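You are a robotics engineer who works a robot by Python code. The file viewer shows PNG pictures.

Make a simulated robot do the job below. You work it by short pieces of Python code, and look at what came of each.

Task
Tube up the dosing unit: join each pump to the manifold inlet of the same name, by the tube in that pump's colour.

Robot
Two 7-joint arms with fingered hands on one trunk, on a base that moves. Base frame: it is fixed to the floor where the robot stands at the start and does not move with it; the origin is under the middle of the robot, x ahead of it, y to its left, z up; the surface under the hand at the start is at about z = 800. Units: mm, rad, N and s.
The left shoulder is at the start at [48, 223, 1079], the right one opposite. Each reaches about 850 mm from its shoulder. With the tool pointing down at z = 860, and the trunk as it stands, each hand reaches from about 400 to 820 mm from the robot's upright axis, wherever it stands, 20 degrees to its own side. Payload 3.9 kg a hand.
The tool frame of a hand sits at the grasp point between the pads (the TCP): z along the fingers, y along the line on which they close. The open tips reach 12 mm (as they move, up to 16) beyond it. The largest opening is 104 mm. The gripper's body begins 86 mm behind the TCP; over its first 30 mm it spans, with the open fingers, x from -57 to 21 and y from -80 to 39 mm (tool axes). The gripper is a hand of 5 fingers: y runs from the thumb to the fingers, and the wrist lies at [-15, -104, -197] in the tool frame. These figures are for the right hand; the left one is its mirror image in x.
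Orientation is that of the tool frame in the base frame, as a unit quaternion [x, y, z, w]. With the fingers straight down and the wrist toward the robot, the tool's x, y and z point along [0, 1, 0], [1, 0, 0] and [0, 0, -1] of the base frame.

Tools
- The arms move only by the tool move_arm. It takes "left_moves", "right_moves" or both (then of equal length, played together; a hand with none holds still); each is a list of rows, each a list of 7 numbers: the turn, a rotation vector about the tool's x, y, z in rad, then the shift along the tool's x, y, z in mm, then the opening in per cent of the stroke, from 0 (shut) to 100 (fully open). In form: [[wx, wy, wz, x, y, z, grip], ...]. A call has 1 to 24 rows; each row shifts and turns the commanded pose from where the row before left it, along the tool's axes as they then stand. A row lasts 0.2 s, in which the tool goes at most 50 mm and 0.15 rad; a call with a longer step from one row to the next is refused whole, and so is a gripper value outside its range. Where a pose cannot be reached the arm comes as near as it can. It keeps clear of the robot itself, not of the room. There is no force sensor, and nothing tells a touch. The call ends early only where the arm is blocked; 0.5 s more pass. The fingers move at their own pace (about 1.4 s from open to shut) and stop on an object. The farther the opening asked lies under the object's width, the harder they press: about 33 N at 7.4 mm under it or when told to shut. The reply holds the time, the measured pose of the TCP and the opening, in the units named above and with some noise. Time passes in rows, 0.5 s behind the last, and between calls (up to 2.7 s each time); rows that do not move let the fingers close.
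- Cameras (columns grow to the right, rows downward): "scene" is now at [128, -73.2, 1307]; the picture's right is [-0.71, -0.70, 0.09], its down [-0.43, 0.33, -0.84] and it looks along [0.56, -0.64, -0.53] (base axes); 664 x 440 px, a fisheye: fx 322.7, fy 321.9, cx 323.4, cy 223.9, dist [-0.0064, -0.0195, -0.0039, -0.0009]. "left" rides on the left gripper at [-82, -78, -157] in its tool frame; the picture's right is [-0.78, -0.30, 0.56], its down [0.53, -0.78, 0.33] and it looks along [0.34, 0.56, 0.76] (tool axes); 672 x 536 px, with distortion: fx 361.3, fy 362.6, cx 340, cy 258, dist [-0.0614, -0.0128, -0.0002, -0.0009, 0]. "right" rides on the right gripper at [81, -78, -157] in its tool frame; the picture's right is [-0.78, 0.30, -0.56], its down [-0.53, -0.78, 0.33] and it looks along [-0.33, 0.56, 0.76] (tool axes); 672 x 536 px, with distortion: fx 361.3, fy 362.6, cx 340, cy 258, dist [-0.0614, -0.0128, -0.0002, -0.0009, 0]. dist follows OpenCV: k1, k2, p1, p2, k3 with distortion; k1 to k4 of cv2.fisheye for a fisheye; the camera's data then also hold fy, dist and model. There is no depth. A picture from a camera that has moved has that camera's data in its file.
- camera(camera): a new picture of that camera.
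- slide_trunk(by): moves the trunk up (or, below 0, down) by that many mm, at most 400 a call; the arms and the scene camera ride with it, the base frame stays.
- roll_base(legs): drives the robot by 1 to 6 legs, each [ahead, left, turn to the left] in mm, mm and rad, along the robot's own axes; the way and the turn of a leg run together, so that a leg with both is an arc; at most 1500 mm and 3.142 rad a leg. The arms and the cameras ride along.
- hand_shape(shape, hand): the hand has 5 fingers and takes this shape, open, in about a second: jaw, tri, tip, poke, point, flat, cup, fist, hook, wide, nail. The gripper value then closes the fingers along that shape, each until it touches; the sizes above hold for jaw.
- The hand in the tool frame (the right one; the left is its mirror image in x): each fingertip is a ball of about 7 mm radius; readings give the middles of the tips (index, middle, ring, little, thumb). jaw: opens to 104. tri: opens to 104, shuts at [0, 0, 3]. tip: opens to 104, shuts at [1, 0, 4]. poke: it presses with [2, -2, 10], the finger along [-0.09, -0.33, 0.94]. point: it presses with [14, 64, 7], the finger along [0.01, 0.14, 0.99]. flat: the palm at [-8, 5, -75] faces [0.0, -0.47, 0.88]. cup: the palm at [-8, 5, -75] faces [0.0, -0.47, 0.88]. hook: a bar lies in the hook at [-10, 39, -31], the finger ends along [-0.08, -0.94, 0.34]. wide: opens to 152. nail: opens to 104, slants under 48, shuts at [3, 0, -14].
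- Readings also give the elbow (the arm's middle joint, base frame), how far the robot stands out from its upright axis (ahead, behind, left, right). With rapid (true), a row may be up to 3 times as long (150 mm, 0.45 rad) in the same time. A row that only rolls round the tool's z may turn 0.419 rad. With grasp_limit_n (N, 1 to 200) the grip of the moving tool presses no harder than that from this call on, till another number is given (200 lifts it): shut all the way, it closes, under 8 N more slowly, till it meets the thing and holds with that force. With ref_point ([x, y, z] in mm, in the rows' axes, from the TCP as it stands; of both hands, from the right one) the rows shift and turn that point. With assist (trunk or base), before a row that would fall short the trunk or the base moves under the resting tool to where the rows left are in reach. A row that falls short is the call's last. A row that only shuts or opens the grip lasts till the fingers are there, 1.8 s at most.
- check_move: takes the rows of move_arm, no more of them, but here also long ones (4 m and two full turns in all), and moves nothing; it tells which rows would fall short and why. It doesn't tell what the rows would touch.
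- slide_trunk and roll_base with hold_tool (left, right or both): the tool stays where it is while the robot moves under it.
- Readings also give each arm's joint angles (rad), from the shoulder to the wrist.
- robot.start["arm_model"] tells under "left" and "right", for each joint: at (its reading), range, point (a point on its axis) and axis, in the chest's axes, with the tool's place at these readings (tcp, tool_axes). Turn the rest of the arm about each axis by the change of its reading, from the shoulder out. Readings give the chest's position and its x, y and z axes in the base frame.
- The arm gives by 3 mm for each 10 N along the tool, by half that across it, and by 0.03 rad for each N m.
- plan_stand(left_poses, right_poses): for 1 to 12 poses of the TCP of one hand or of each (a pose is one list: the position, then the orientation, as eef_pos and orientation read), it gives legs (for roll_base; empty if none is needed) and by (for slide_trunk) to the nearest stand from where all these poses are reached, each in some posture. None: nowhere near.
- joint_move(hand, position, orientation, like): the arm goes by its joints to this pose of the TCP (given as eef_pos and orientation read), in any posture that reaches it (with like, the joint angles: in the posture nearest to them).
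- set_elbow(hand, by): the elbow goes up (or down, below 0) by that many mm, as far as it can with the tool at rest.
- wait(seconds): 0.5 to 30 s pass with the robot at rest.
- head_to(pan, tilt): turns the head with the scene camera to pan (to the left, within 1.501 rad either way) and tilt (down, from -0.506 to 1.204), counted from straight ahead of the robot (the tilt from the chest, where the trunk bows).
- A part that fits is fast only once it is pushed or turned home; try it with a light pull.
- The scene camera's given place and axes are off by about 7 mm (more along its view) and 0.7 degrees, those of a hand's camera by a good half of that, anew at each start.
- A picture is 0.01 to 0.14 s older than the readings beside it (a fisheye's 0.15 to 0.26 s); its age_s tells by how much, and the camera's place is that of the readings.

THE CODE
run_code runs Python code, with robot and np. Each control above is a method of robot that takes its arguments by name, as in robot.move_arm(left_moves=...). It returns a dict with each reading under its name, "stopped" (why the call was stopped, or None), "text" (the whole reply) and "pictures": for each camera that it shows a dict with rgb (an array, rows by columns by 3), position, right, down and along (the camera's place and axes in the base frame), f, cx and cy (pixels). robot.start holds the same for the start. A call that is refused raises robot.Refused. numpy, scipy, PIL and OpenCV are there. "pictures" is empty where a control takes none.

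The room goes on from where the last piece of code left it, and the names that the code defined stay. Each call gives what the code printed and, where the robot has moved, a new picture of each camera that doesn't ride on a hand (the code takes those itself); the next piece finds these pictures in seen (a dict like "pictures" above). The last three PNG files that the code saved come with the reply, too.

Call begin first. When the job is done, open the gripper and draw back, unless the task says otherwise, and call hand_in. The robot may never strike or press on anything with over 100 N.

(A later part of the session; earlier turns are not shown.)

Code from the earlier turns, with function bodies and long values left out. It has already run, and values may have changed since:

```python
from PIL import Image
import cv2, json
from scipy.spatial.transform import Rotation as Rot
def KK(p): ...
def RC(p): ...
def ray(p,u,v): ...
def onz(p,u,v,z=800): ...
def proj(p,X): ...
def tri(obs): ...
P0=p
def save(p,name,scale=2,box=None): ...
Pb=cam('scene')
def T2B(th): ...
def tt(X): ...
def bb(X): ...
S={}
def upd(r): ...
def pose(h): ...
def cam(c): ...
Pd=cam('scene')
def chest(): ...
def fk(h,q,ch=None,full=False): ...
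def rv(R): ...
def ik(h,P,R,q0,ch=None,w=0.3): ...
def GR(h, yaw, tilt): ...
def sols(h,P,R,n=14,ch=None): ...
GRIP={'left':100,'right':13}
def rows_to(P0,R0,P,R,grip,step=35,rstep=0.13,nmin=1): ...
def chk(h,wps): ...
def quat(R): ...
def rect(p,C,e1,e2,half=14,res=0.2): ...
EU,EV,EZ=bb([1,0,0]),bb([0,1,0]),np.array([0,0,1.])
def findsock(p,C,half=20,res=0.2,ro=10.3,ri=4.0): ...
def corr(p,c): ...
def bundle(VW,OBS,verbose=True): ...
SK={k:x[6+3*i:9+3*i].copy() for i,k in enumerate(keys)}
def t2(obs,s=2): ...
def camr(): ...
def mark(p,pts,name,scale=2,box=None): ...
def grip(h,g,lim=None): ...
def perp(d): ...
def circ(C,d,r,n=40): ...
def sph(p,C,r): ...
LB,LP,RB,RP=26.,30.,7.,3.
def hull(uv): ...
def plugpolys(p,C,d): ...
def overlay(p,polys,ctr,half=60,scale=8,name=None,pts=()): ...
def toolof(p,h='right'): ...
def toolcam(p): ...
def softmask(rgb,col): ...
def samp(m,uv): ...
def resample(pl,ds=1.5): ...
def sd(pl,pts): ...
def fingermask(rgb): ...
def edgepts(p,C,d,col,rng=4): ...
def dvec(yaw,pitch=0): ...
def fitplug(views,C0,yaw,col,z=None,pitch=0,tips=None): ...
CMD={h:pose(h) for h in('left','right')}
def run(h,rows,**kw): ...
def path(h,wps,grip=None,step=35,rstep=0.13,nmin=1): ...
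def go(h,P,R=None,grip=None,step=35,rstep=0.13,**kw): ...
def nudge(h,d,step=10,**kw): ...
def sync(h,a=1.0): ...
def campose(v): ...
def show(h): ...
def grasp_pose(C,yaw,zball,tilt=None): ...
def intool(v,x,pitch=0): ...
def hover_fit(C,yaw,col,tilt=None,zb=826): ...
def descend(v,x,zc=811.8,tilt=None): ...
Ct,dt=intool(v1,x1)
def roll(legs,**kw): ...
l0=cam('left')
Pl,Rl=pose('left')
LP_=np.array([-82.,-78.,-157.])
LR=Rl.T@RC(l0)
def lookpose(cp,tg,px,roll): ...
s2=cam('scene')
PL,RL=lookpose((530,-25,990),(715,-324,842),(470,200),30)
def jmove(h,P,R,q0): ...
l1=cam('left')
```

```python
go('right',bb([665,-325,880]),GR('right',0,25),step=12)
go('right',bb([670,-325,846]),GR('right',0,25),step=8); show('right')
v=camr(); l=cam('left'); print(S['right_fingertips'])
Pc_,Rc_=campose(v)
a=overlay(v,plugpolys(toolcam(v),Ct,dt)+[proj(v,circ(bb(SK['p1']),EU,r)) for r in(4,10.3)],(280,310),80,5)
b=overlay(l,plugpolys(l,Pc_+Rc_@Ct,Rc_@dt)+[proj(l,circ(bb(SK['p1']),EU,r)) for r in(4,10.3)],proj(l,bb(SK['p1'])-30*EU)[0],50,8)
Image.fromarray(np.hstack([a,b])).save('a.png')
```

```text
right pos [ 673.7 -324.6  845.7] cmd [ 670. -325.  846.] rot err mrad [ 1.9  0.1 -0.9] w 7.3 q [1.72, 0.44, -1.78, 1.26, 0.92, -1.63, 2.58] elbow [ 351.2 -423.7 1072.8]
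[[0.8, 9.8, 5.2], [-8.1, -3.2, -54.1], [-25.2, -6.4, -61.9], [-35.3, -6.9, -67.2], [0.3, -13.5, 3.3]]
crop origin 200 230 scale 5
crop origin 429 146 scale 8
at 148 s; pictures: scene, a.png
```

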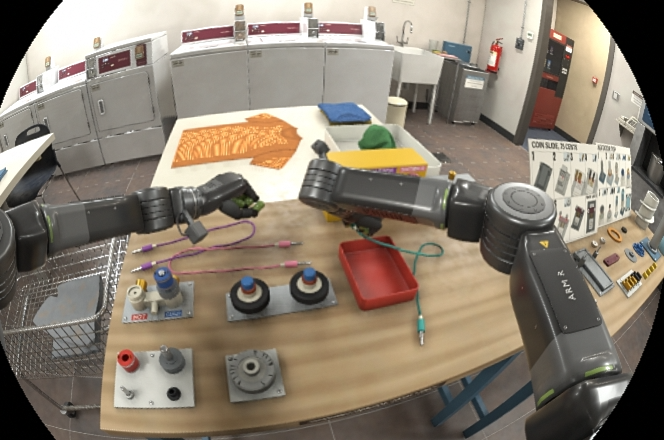

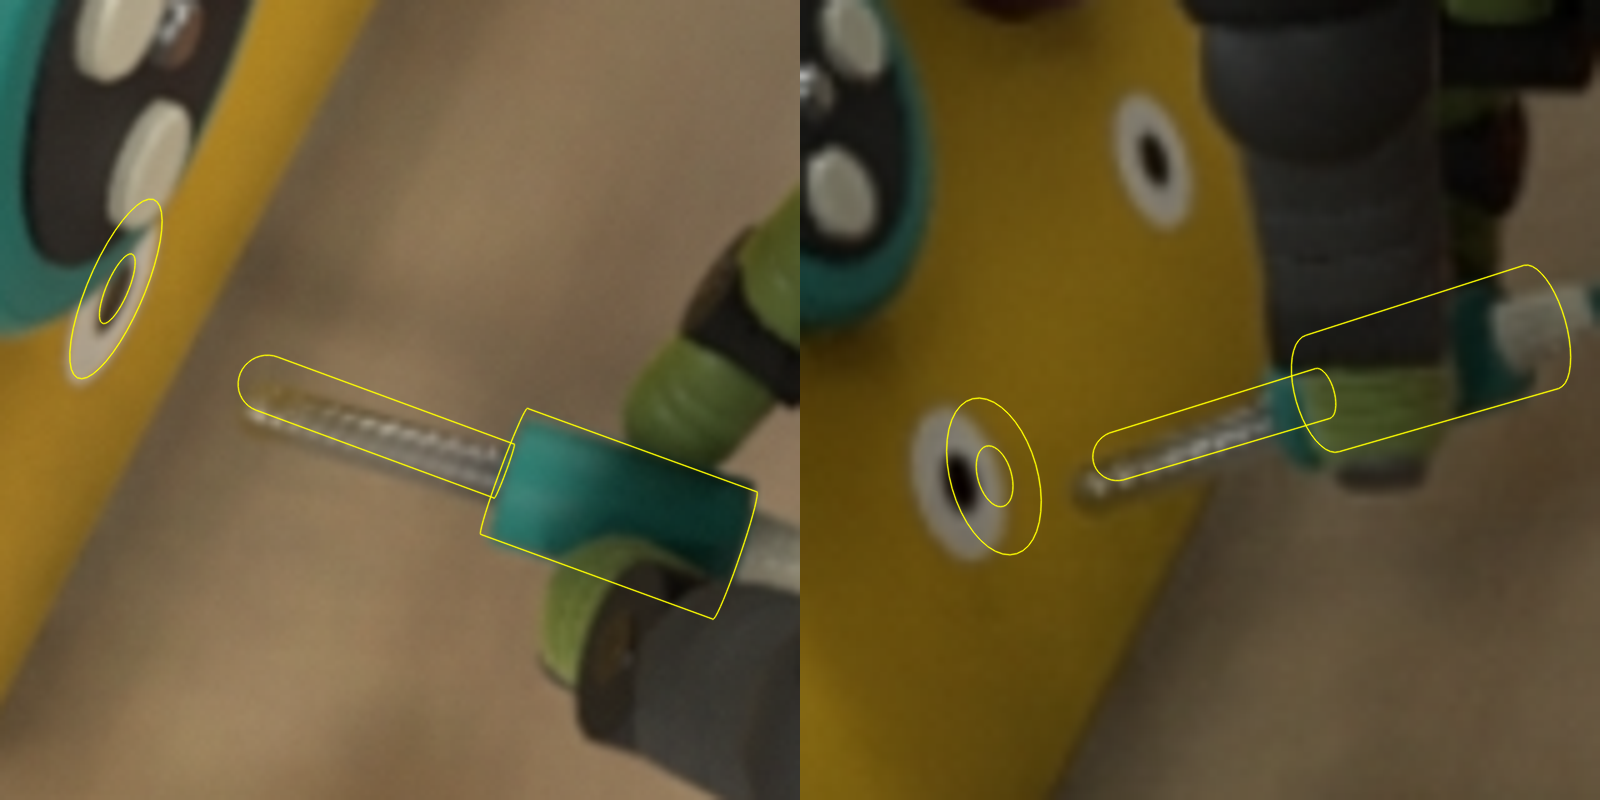

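```python
def reg(p,X,uv):
    # turn the camera a little so that X projects to uv
    o,d=ray(p,*uv); t=X-o; t/=np.linalg.norm(t); ax=np.cross(d,t); Rr=Rot.from_rotvec(ax).as_matrix()
    q=dict(p); q['right'],q['down'],q['along']=(Rr@RC(p)).T; return q
def zoom(p,ctr,half,scale,gain=None,polys=(),grid=10):
    x0,y0=int(ctr[0]-half),int(ctr[1]-half)
    a=np.array(Image.fromarray(p['rgb']).crop((x0,y0,x0+2*half,y0+2*half)).resize((2*half*scale,2*half*scale),Image.BICUBIC)).astype(np.float32)
    g=gain or 235/np.percentile(a.max(-1),99); a=np.clip(a*g,0,255).astype(np.uint8).copy()
    for pl in polys:
        q=((pl-[x0,y0]+.5)*scale-.5); cv2.polylines(a,[np.round(q*16).astype(np.int32)],True,(0,255,255),1,cv2.LINE_AA,4)
    for x in range((x0//grid+1)*grid,x0+2*half,grid):
        X=int((x-x0+.5)*scale); cv2.line(a,(X,0),(X,8),(255,255,255),1); cv2.putText(a,str(x),(X-14,22),0,0.42,(255,255,255),1)
    for y in range((y0//grid+1)*grid,y0+2*half,grid):
        Y=int((y-y0+.5)*scale); cv2.line(a,(0,Y),(8,Y),(255,255,255),1); cv2.putText(a,str(y),(10,Y+4),0,0.42,(255,255,255),1)
    return a,(x0,y0,scale)
def px(o,x,y): return np.array([o[0]+(x+.5)/o[2]-.5,o[1]+(y+.5)/o[2]-.5])
def solvepin(vr,vl,tr,br,tl,bl):
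    T,e=tri([(vr,*tr),(vl,*tl)])
    ns=[np.cross(ray(p,*t)[1],ray(p,*b)[1]) for p,t,b in((vr,tr,br),(vl,tl,bl))]
    d=np.cross(*ns); d/=np.linalg.norm(d)
    if d@EU<0: d=-d
    return T,d,e
def ang(d): d=tt(d); return np.degrees(np.arctan2(d[1],d[0])),np.degrees(np.arcsin(d[2]))
K='p1'; X=bb(SK[K])
uv,sc,_=findsock(l,X); print('left',uv,sc); lr=reg(l,X,uv)
uv,sc,_=findsock(v,X); print('right',uv,sc,proj(v,X)); vr=reg(v,X,uv)
oR=(200,230,5);oL=(429,146,8)
T,d,e=solvepin(vr,lr,px(oR,265,407),px(oR,500,478),px(oL,302,488),px(oL,465,428))
print('tip centre - socket',tt(T-X),'yaw,pitch',np.round(ang(d),1),e)
C=T-(LP-RP)*d
a,oR=zoom(vr,(265,310),50,8,polys=plugpolys(vr,C,d)+[proj(vr,circ(X,EU,r)) for r in(4,10.3)])
b,oL=zoom(lr,proj(lr,X-30*EU)[0],50,8,polys=plugpolys(lr,C,d)+[proj(lr,circ(X,EU,r)) for r in(4,10.3)])
Image.fromarray(np.hstack([a,b])).save('a.png'); print(oR,oL)
```

```text
left [448.5 205.7] 0.9754508
right [222.3 289.4] 0.63423467 [[223.  287.2]]
tip centre - socket [-19.2   3.2  -5.1] yaw,pitch [ 3.1 -2.5] [0.1280117849191829, 0.12801178491904827]
(215, 260, 8) (424, 147, 8)
at 148 s; pictures: a.png
```

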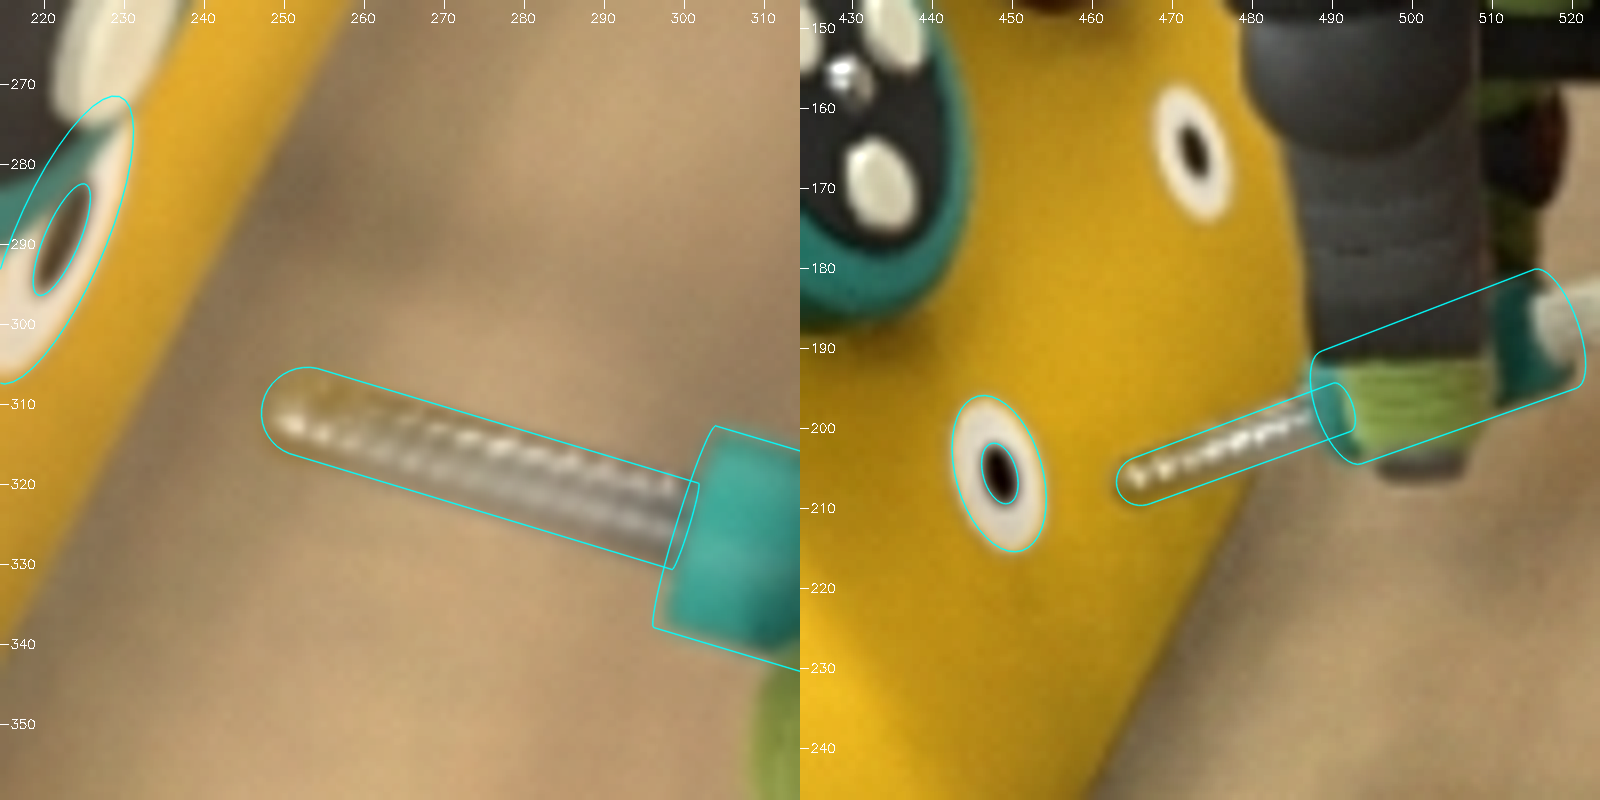

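```python
def align(T,d,X,gap,yaw=0.2,pitch=0,gain=1.0):
    P,R=CMD['right']; D=dvec(yaw,pitch); ax=np.cross(d,D)*gain; Rr=Rot.from_rotvec(ax).as_matrix()
    Tn=X-gap*D; Pn=Tn+Rr@(P-T); go('right',Pn,Rr@R,step=4,rstep=0.03)
    return Tn,Rr@d
def look(K,T,d,draw=True,ruv=None):
    global vr,lr,oR,oL,v,l
    X=bb(SK[K]); v=camr(); l=cam('left')
    uv,sc,_=findsock(l,X); lr=reg(l,X,uv) if sc>0.6 else l; print('left sock',uv-proj(l,X)[0],'%.2f'%sc,end='; ')
    uv,sc,_=findsock(v,X); vr=reg(v,X,uv) if sc>0.55 else v; print('right sock',uv-proj(v,X)[0],'%.2f'%sc)
    drawboth(K,T,d,draw)
def drawboth(K,T,d,draw=True):
    global oR,oL
    X=bb(SK[K]); C=T-(LP-RP)*d
    pr=plugpolys(vr,C,d) if draw else []; pl=plugpolys(lr,C,d) if draw else []
    a,oR=zoom(vr,(268,310),50,8,polys=pr+[proj(vr,circ(X,EU,r)) for r in(4,10.3)])
    b,oL=zoom(lr,proj(lr,X-18*EU)[0],40,10,polys=pl+[proj(lr,circ(X,EU,r)) for r in(4,10.3)])
    Image.fromarray(np.hstack([a,b])).save('a.png'); print(oR,oL)
T,d=align(T,d,X,9); show('right'); look(K,T,d)
```

```text
right pos [ 682.2 -324.   847.9] cmd [ 679.6 -325.9  849.1] rot err mrad [ 3.3 -1.6  1.6] w 7.3 q [1.71, 0.41, -1.77, 1.21, 0.9, -1.63, 2.62] elbow [ 357.5 -412.4 1074.5]
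left sock [-4.3  0.8] 0.96; right sock [-1.3 -0.5] 0.41
(218, 260, 8) (423, 161, 10)
at 149 s; pictures: scene, a.png
```

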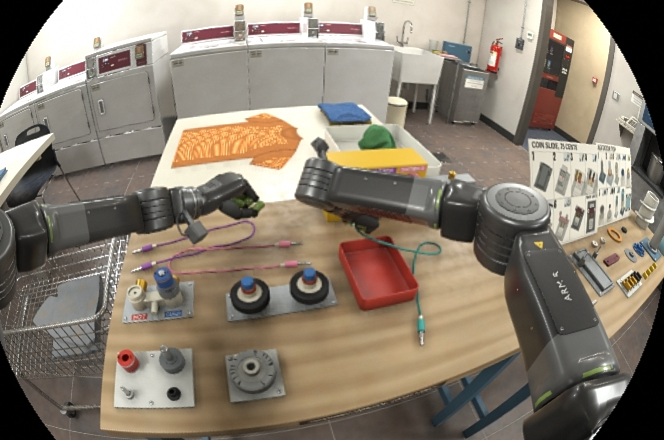

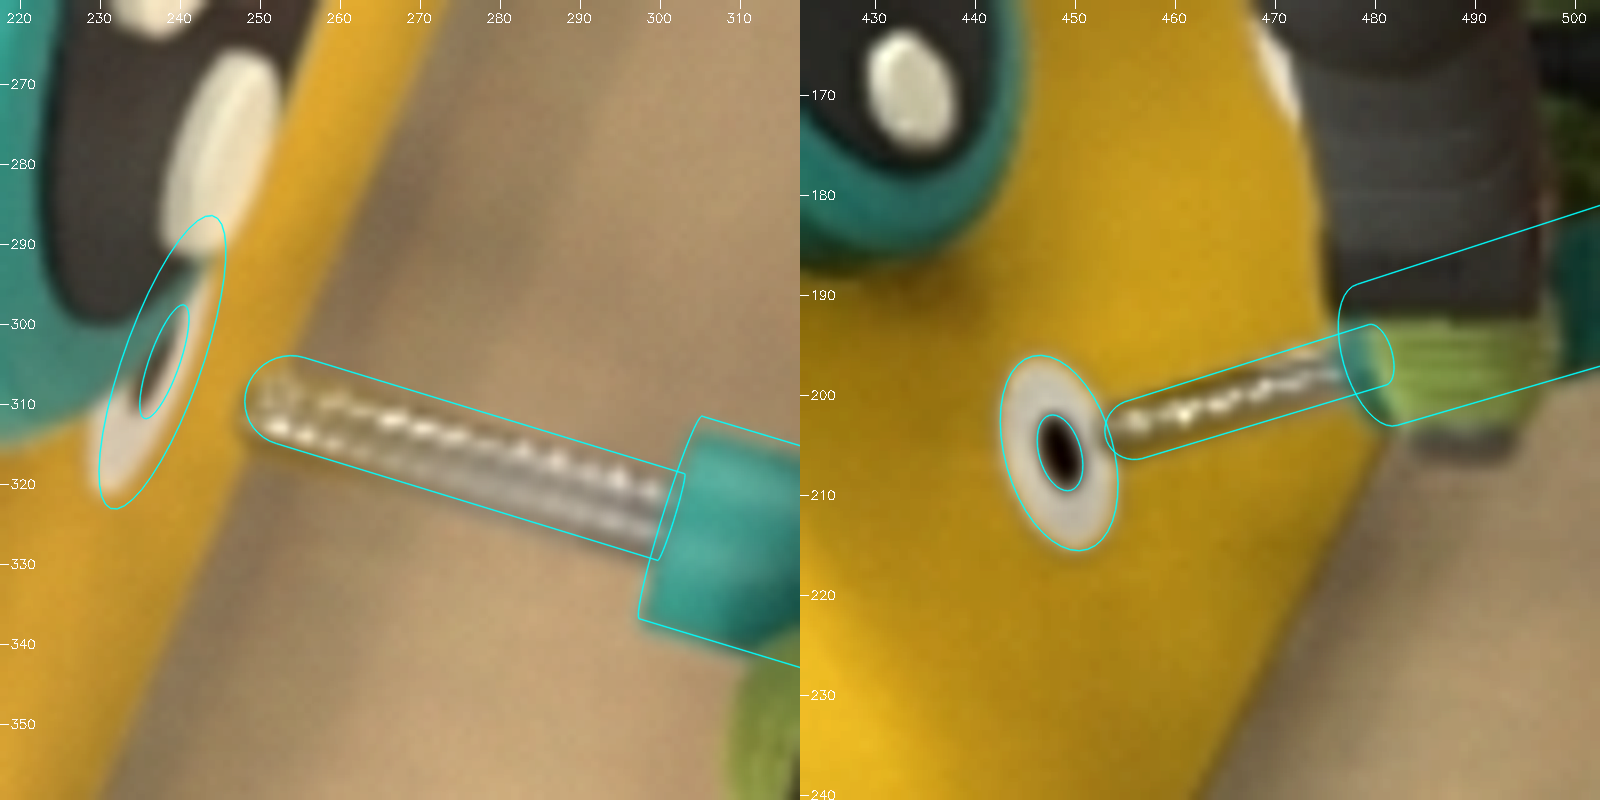

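```python
vr=reg(v,X,proj(v,X)[0]+[-1.3,-0.5])
T,d,e=solvepin(vr,lr,px(oR,283,414),px(oR,665,527),px(oL,335,428),px(oL,540,365))
print('tip centre - socket',tt(T-X),'yaw,pitch',np.round(ang(d),1),e)
T,d=align(T,d,X,7,gain=0.0)
nudge('right',[12,0,0],step=2); T=T+12*EU; show('right'); print(S['right_fingertips']); look(K,T,d)
```

```text
tip centre - socket [-9.9  1.4  0.8] yaw,pitch [1.  0.5] [0.05717601053077905, 0.05717601053096519]
right pos [ 697.  -327.   847.6] cmd [ 694.6 -327.4  848.3] rot err mrad [ 3.3 -1.6  1.6] w 7.3 q [1.7, 0.38, -1.76, 1.12, 0.9, -1.6, 2.58] elbow [ 360.  -403.5 1068.7]
[[0.8, 9.8, 5.2], [-8.1, -3.2, -54.1], [-25.2, -6.4, -61.9], [-35.3, -6.9, -67.2], [0.3, -13.5, 3.3]]
left sock [-4.3  0.8] 0.86; right sock [-2.   2.6] 0.27
(218, 260, 8) (423, 161, 10)
at 151 s; pictures: scene, a.png
```

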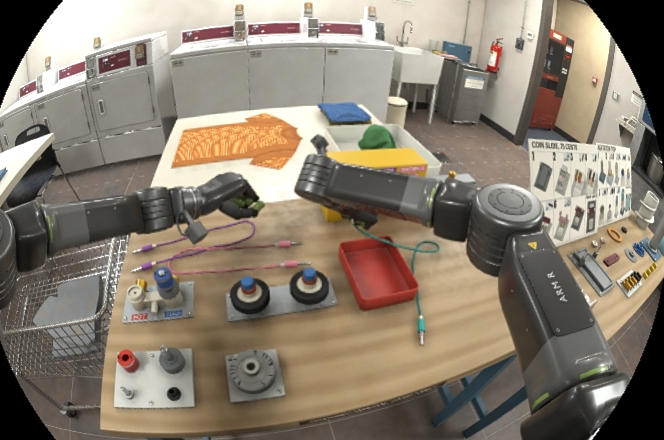

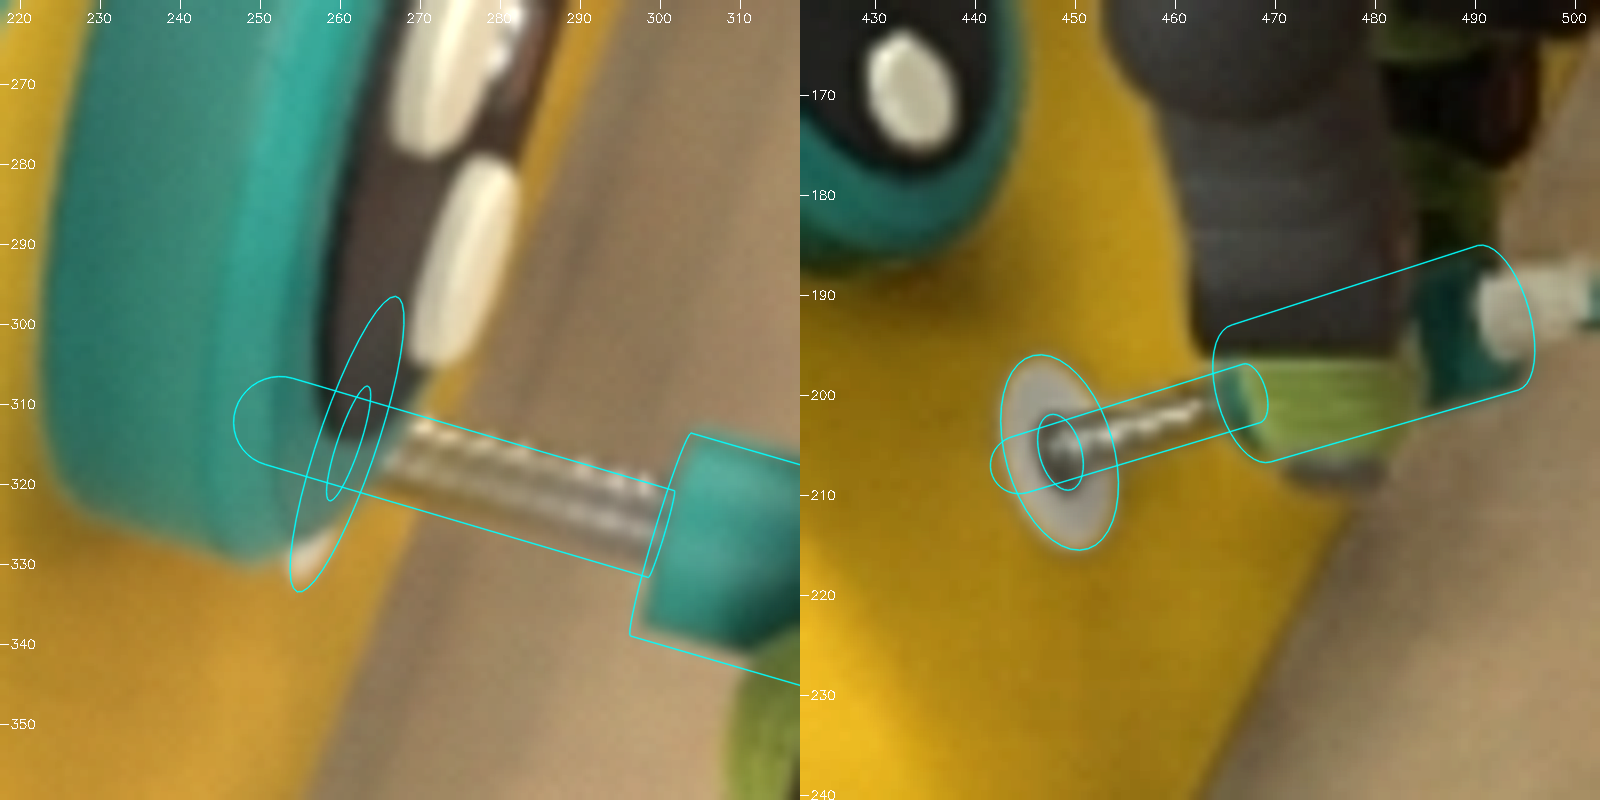

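```python
def strip(K,steps,T,d,step=2):
    X=bb(SK[K]); A=[];B=[]
    for s in steps:
        if s: nudge('right',[s,0,0],step=step)
        T=T+s*EU; v=camr(); l=cam('left'); 
        print('depth cmd %.1f'%((T-X)@EU+RP),'tcp',tt(campose(v)[0]),tt(pose('right')[0]),'cmd',tt(CMD['right'][0]),S['right_fingertips'][0],S['right_fingertips'][4])
        A.append(zoom(v,(315,325),50,4,grid=20)[0]); B.append(zoom(l,proj(lr,X-14*EU)[0],25,8)[0])
    Image.fromarray(np.vstack([np.hstack(A),np.hstack(B)])).save('a.png'); return T
T=strip(K,[8,6,4,3],T,d)
```

```text
depth cmd 16.0 tcp [ 702.9 -326.9  847.2] [ 702.8 -326.6  847.4] cmd [ 702.6 -327.4  848.3] [1.7, 9.0, 4.4] [0.2, -13.8, 3.4]
depth cmd 22.0 tcp [ 706.7 -327.2  847.1] [ 708.8 -327.3  847.8] cmd [ 708.6 -327.4  848.3] [1.7, 9.0, 4.4] [0.2, -13.8, 3.4]
depth cmd 26.0 tcp [ 710.1 -328.   848.7] [ 712.6 -327.   847.2] cmd [ 712.6 -327.4  848.3] [1.7, 9.0, 4.4] [0.2, -13.8, 3.4]
depth cmd 29.0 tcp [ 713.  -325.5  850.3] [ 714.  -327.5  848. ] cmd [ 715.6 -327.4  848.3] [1.7, 9.0, 4.4] [0.3, -13.0, 3.0]
at 156 s; pictures: scene, a.png
```

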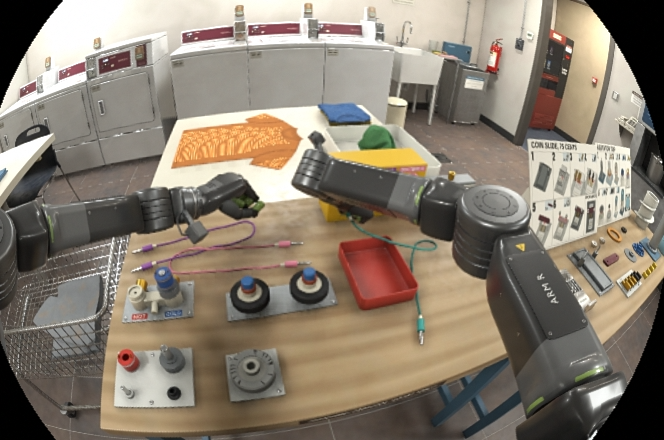

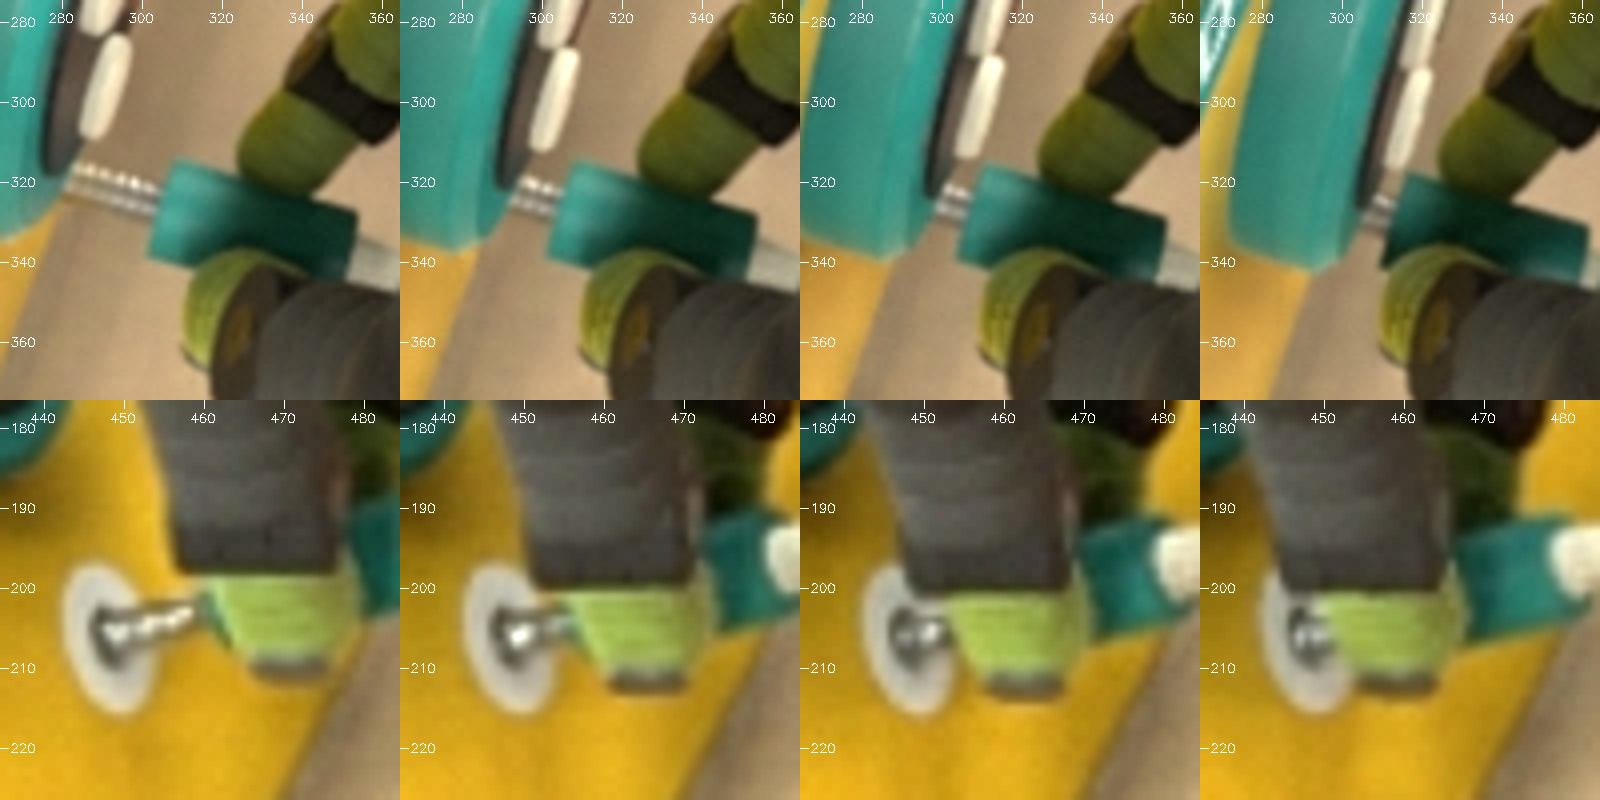

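```python
nudge('right',[-1.5,0,0]); grip('right',25)
nudge('right',[-12,0,-1],step=4); show('right')
def depthfit(K,col,views,g0=8):
    X=bb(SK[K]); out=[]
    for p in views:
        g=g0
        for rng in (8,4,3):
            E=edgepts(p,X-g*EU,EU,col,rng)
            if len(E)<5: break
            gs=np.arange(g-5,g+5,0.2); c=[np.mean(np.minimum(np.abs(sd(plugpolys(p,X-a*EU,EU)[0],E)),1.5)) for a in gs]; g=gs[int(np.argmin(c))]
        out.append(round(float(g),1))
    return out
T=X+(21.5-RP)*EU
look(K,T,EU); print(depthfit(K,'teal',[v,lr]))
a=zoom(v,(315,325),50,8,polys=plugpolys(v,X-8.5*EU,EU)+[proj(v,circ(X,EU,r)) for r in(4,10.3)])[0]; Image.fromarray(a).save('b.png')
```

```text
width 25.1 [[0.7, 20.7, 3.8], [-8.7, -4.4, -50.0], [-25.3, -5.6, -56.9], [-36.8, -7.4, -63.0], [0.0, -20.5, 2.9]]
right pos [ 704.3 -327.   846.8] cmd [ 702.1 -327.4  847.3] rot err mrad [ 5.6 -0.1  2.2] w 25.1 q [1.69, 0.35, -1.75, 1.07, 0.88, -1.59, 2.55] elbow [ 364.6 -397.9 1069.1]
left sock [-4.3 -0.1] 0.83; right sock [-1.2 -0.9] 0.42
(218, 260, 8) (423, 161, 10)
[11.4, 8.0]
at 159 s; pictures: scene, a.png, b.png
```

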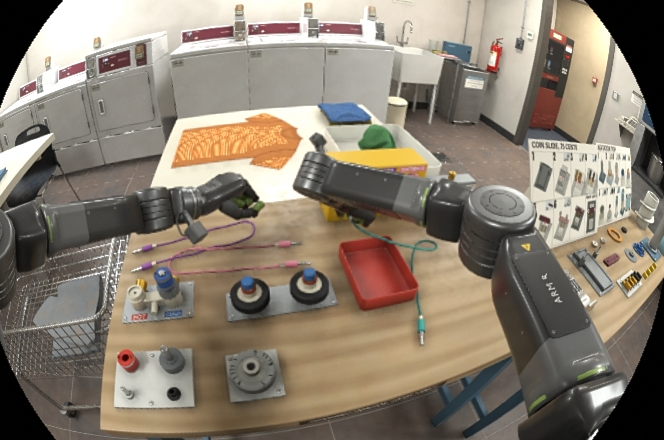

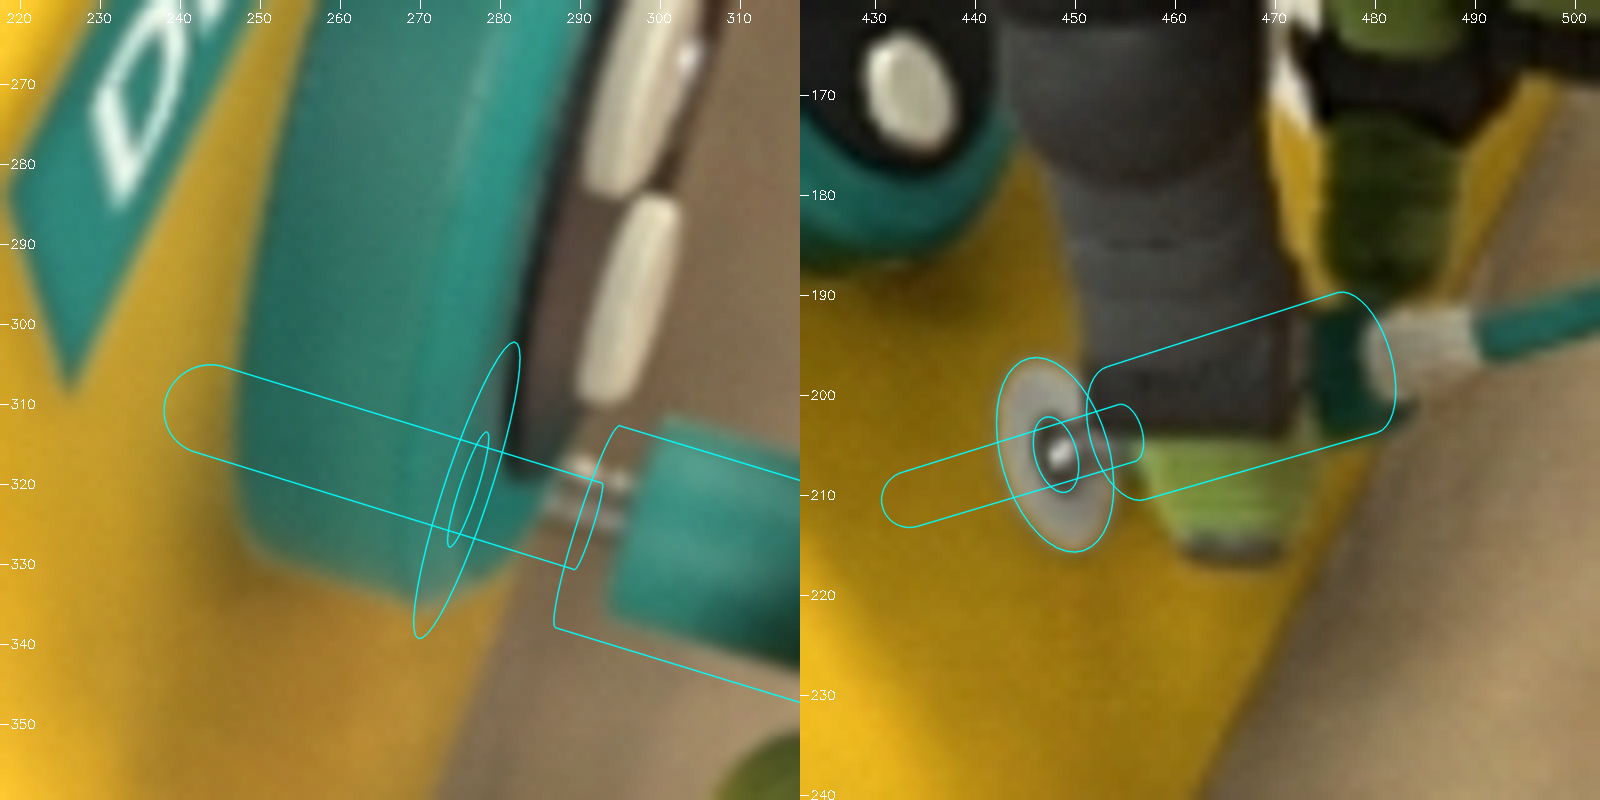

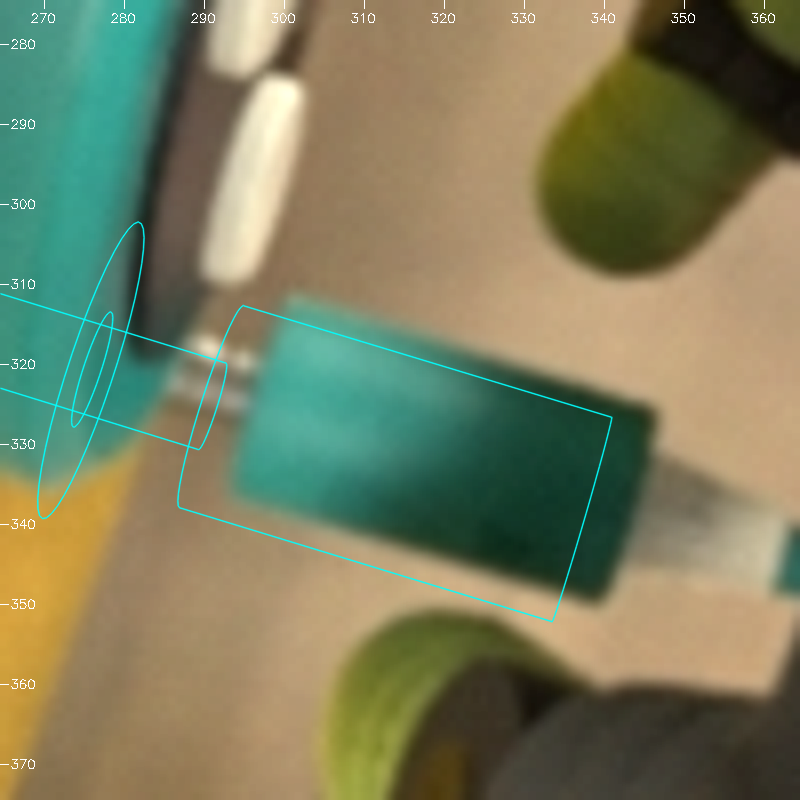

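```python
nudge('right',[-3,0,-1.5],step=4)
grip('right',0,20)
T=X+(19-RP)*EU
T=strip(K,[0,4,4,4],T,EU)
```

```text
width 6.6 [[1.9, 9.2, 4.0], [-9.4, -4.2, -53.4], [-24.7, -6.8, -60.7], [-35.6, -6.5, -66.7], [0.0, -12.9, 2.3]]
depth cmd 19.0 tcp [ 699.3 -327.6  844.9] [ 701.1 -326.9  845.2] cmd [ 699.1 -327.4  845.8] [1.9, 9.2, 4.0] [0.0, -12.9, 2.3]
depth cmd 23.0 tcp [ 701.3 -328.3  846.1] [ 703.2 -327.   845.2] cmd [ 703.1 -327.4  845.8] [1.9, 9.2, 4.0] [-1.6, -12.6, 1.8]
depth cmd 27.0 tcp [ 702.9 -327.9  845.8] [ 702.9 -327.7  845.2] cmd [ 707.1 -327.4  845.8] [1.9, 9.2, 4.0] [-2.3, -13.4, 2.8]
depth cmd 31.0 tcp [ 707.6 -326.4  845.3] [ 709.5 -327.1  844.6] cmd [ 711.1 -327.4  845.8] [1.9, 9.2, 4.0] [-1.4, -12.9, 1.7]
at 164 s; pictures: scene, a.png
```

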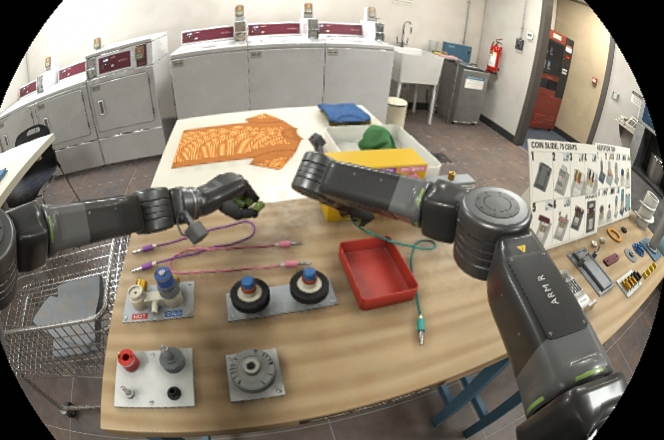

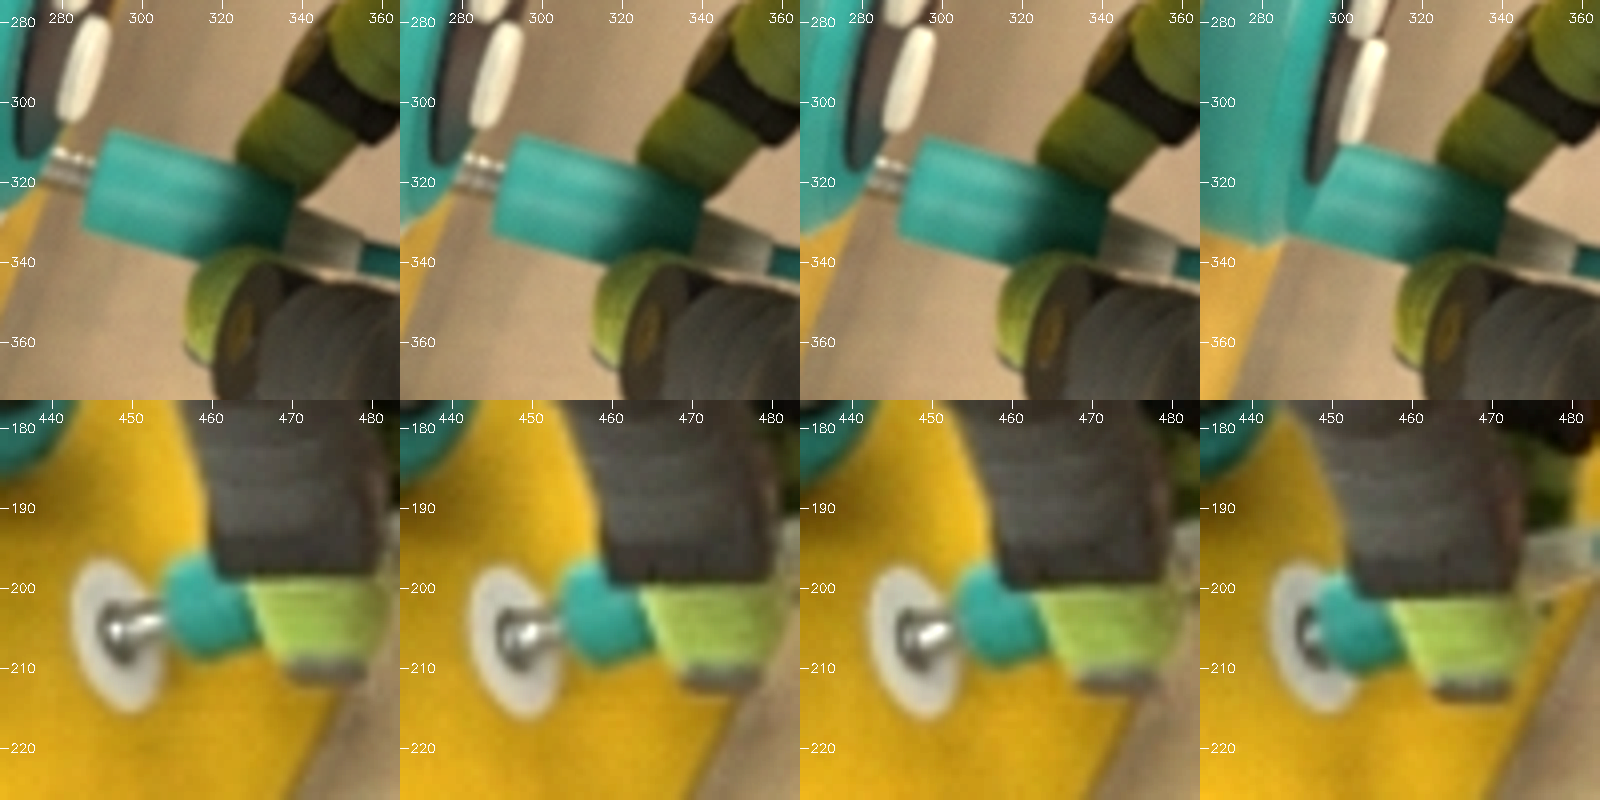

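```python
T=strip(K,[3,3,3],T,EU)
```

```text
depth cmd 34.0 tcp [ 710.1 -327.4  845.9] [ 712.4 -328.   844.5] cmd [ 714.1 -327.4  845.8] [1.9, 9.2, 4.0] [-1.4, -12.9, 1.7]
depth cmd 37.0 tcp [ 713.7 -327.1  846.7] [ 713.1 -326.5  845.2] cmd [ 717.1 -327.4  845.8] [1.9, 9.2, 4.0] [-0.8, -12.9, 3.0]
depth cmd 40.0 tcp [ 715.2 -326.6  846.5] [ 716.1 -326.   845.6] cmd [ 720.1 -327.4  845.8] [1.0, 10.7, 3.8] [-3.3, -11.7, 2.0]
at 166 s; pictures: scene, a.png
```

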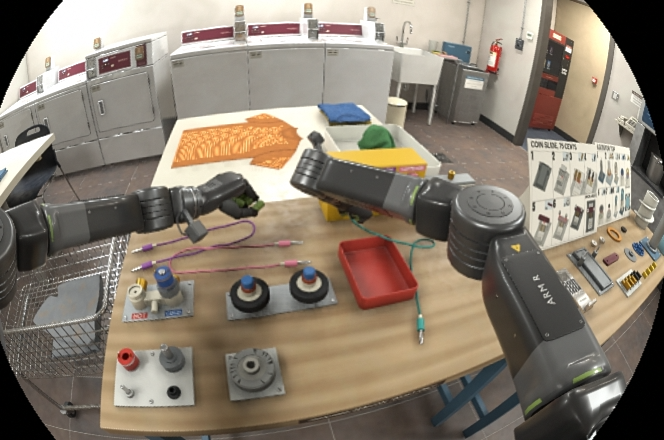

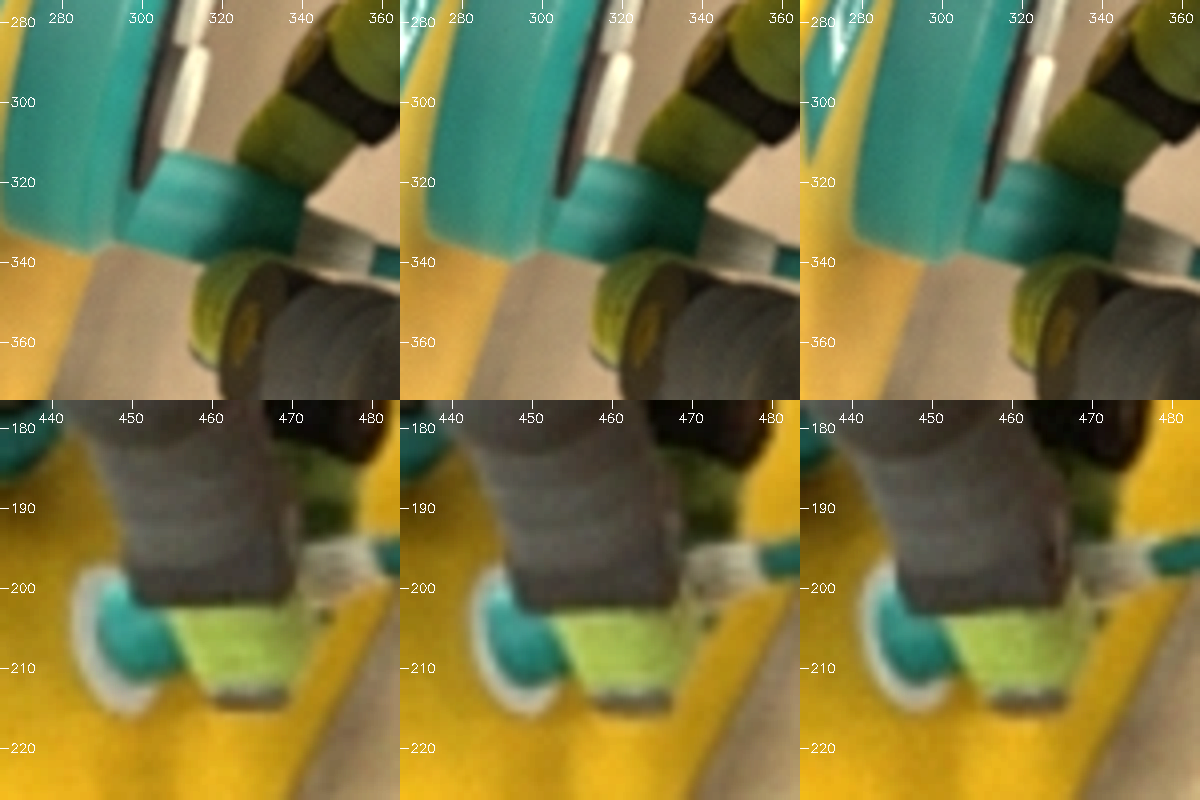

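```python
nudge('right',[-6,0,0],step=2); show('right')
nudge('right',[-2,0,0],step=2); show('right')
grip('right',28)
nudge('right',[-25,0,15],step=6); nudge('right',[-30,0,45],step=15)
T=X+(30-RP)*EU
v=camr(); l=cam('left'); uv,sc,_=findsock(l,bb(SK['p2'])); lr=reg(l,bb(SK['p2']),uv)
a=zoom(v,proj(v,X-12*EU)[0],50,8,polys=plugpolys(v,X,EU)[:1]+[proj(v,circ(X,EU,10.3))])[0]
b=zoom(lr,proj(lr,X-12*EU)[0],33,12,polys=plugpolys(lr,X,EU)[:1]+[proj(lr,circ(X,EU,10.3))])[0]
Image.fromarray(np.hstack([a[:792],b])).save('a.png'); save(l,'b.png')
```

```text
right pos [ 716.  -327.2  846.3] cmd [ 714.1 -327.4  845.8] rot err mrad [-0.4 -3.4  6.7] w 7.5 q [1.7, 0.31, -1.78, 0.98, 0.92, -1.56, 2.53] elbow [ 366.9 -384.2 1066.2]
right pos [ 714.1 -326.2  844.9] cmd [ 712.1 -327.4  845.8] rot err mrad [1.3 0.6 3.1] w 7.5 q [1.7, 0.32, -1.78, 1.0, 0.92, -1.56, 2.53] elbow [ 369.1 -387.5 1068.7]
width 28.4 [[-0.4, 22.9, 4.1], [-7.7, -3.9, -47.4], [-24.0, -8.4, -56.4], [-37.1, -8.2, -62.5], [0.0, -23.1, 3.3]]
at 172 s; pictures: scene, a.png, b.png
```

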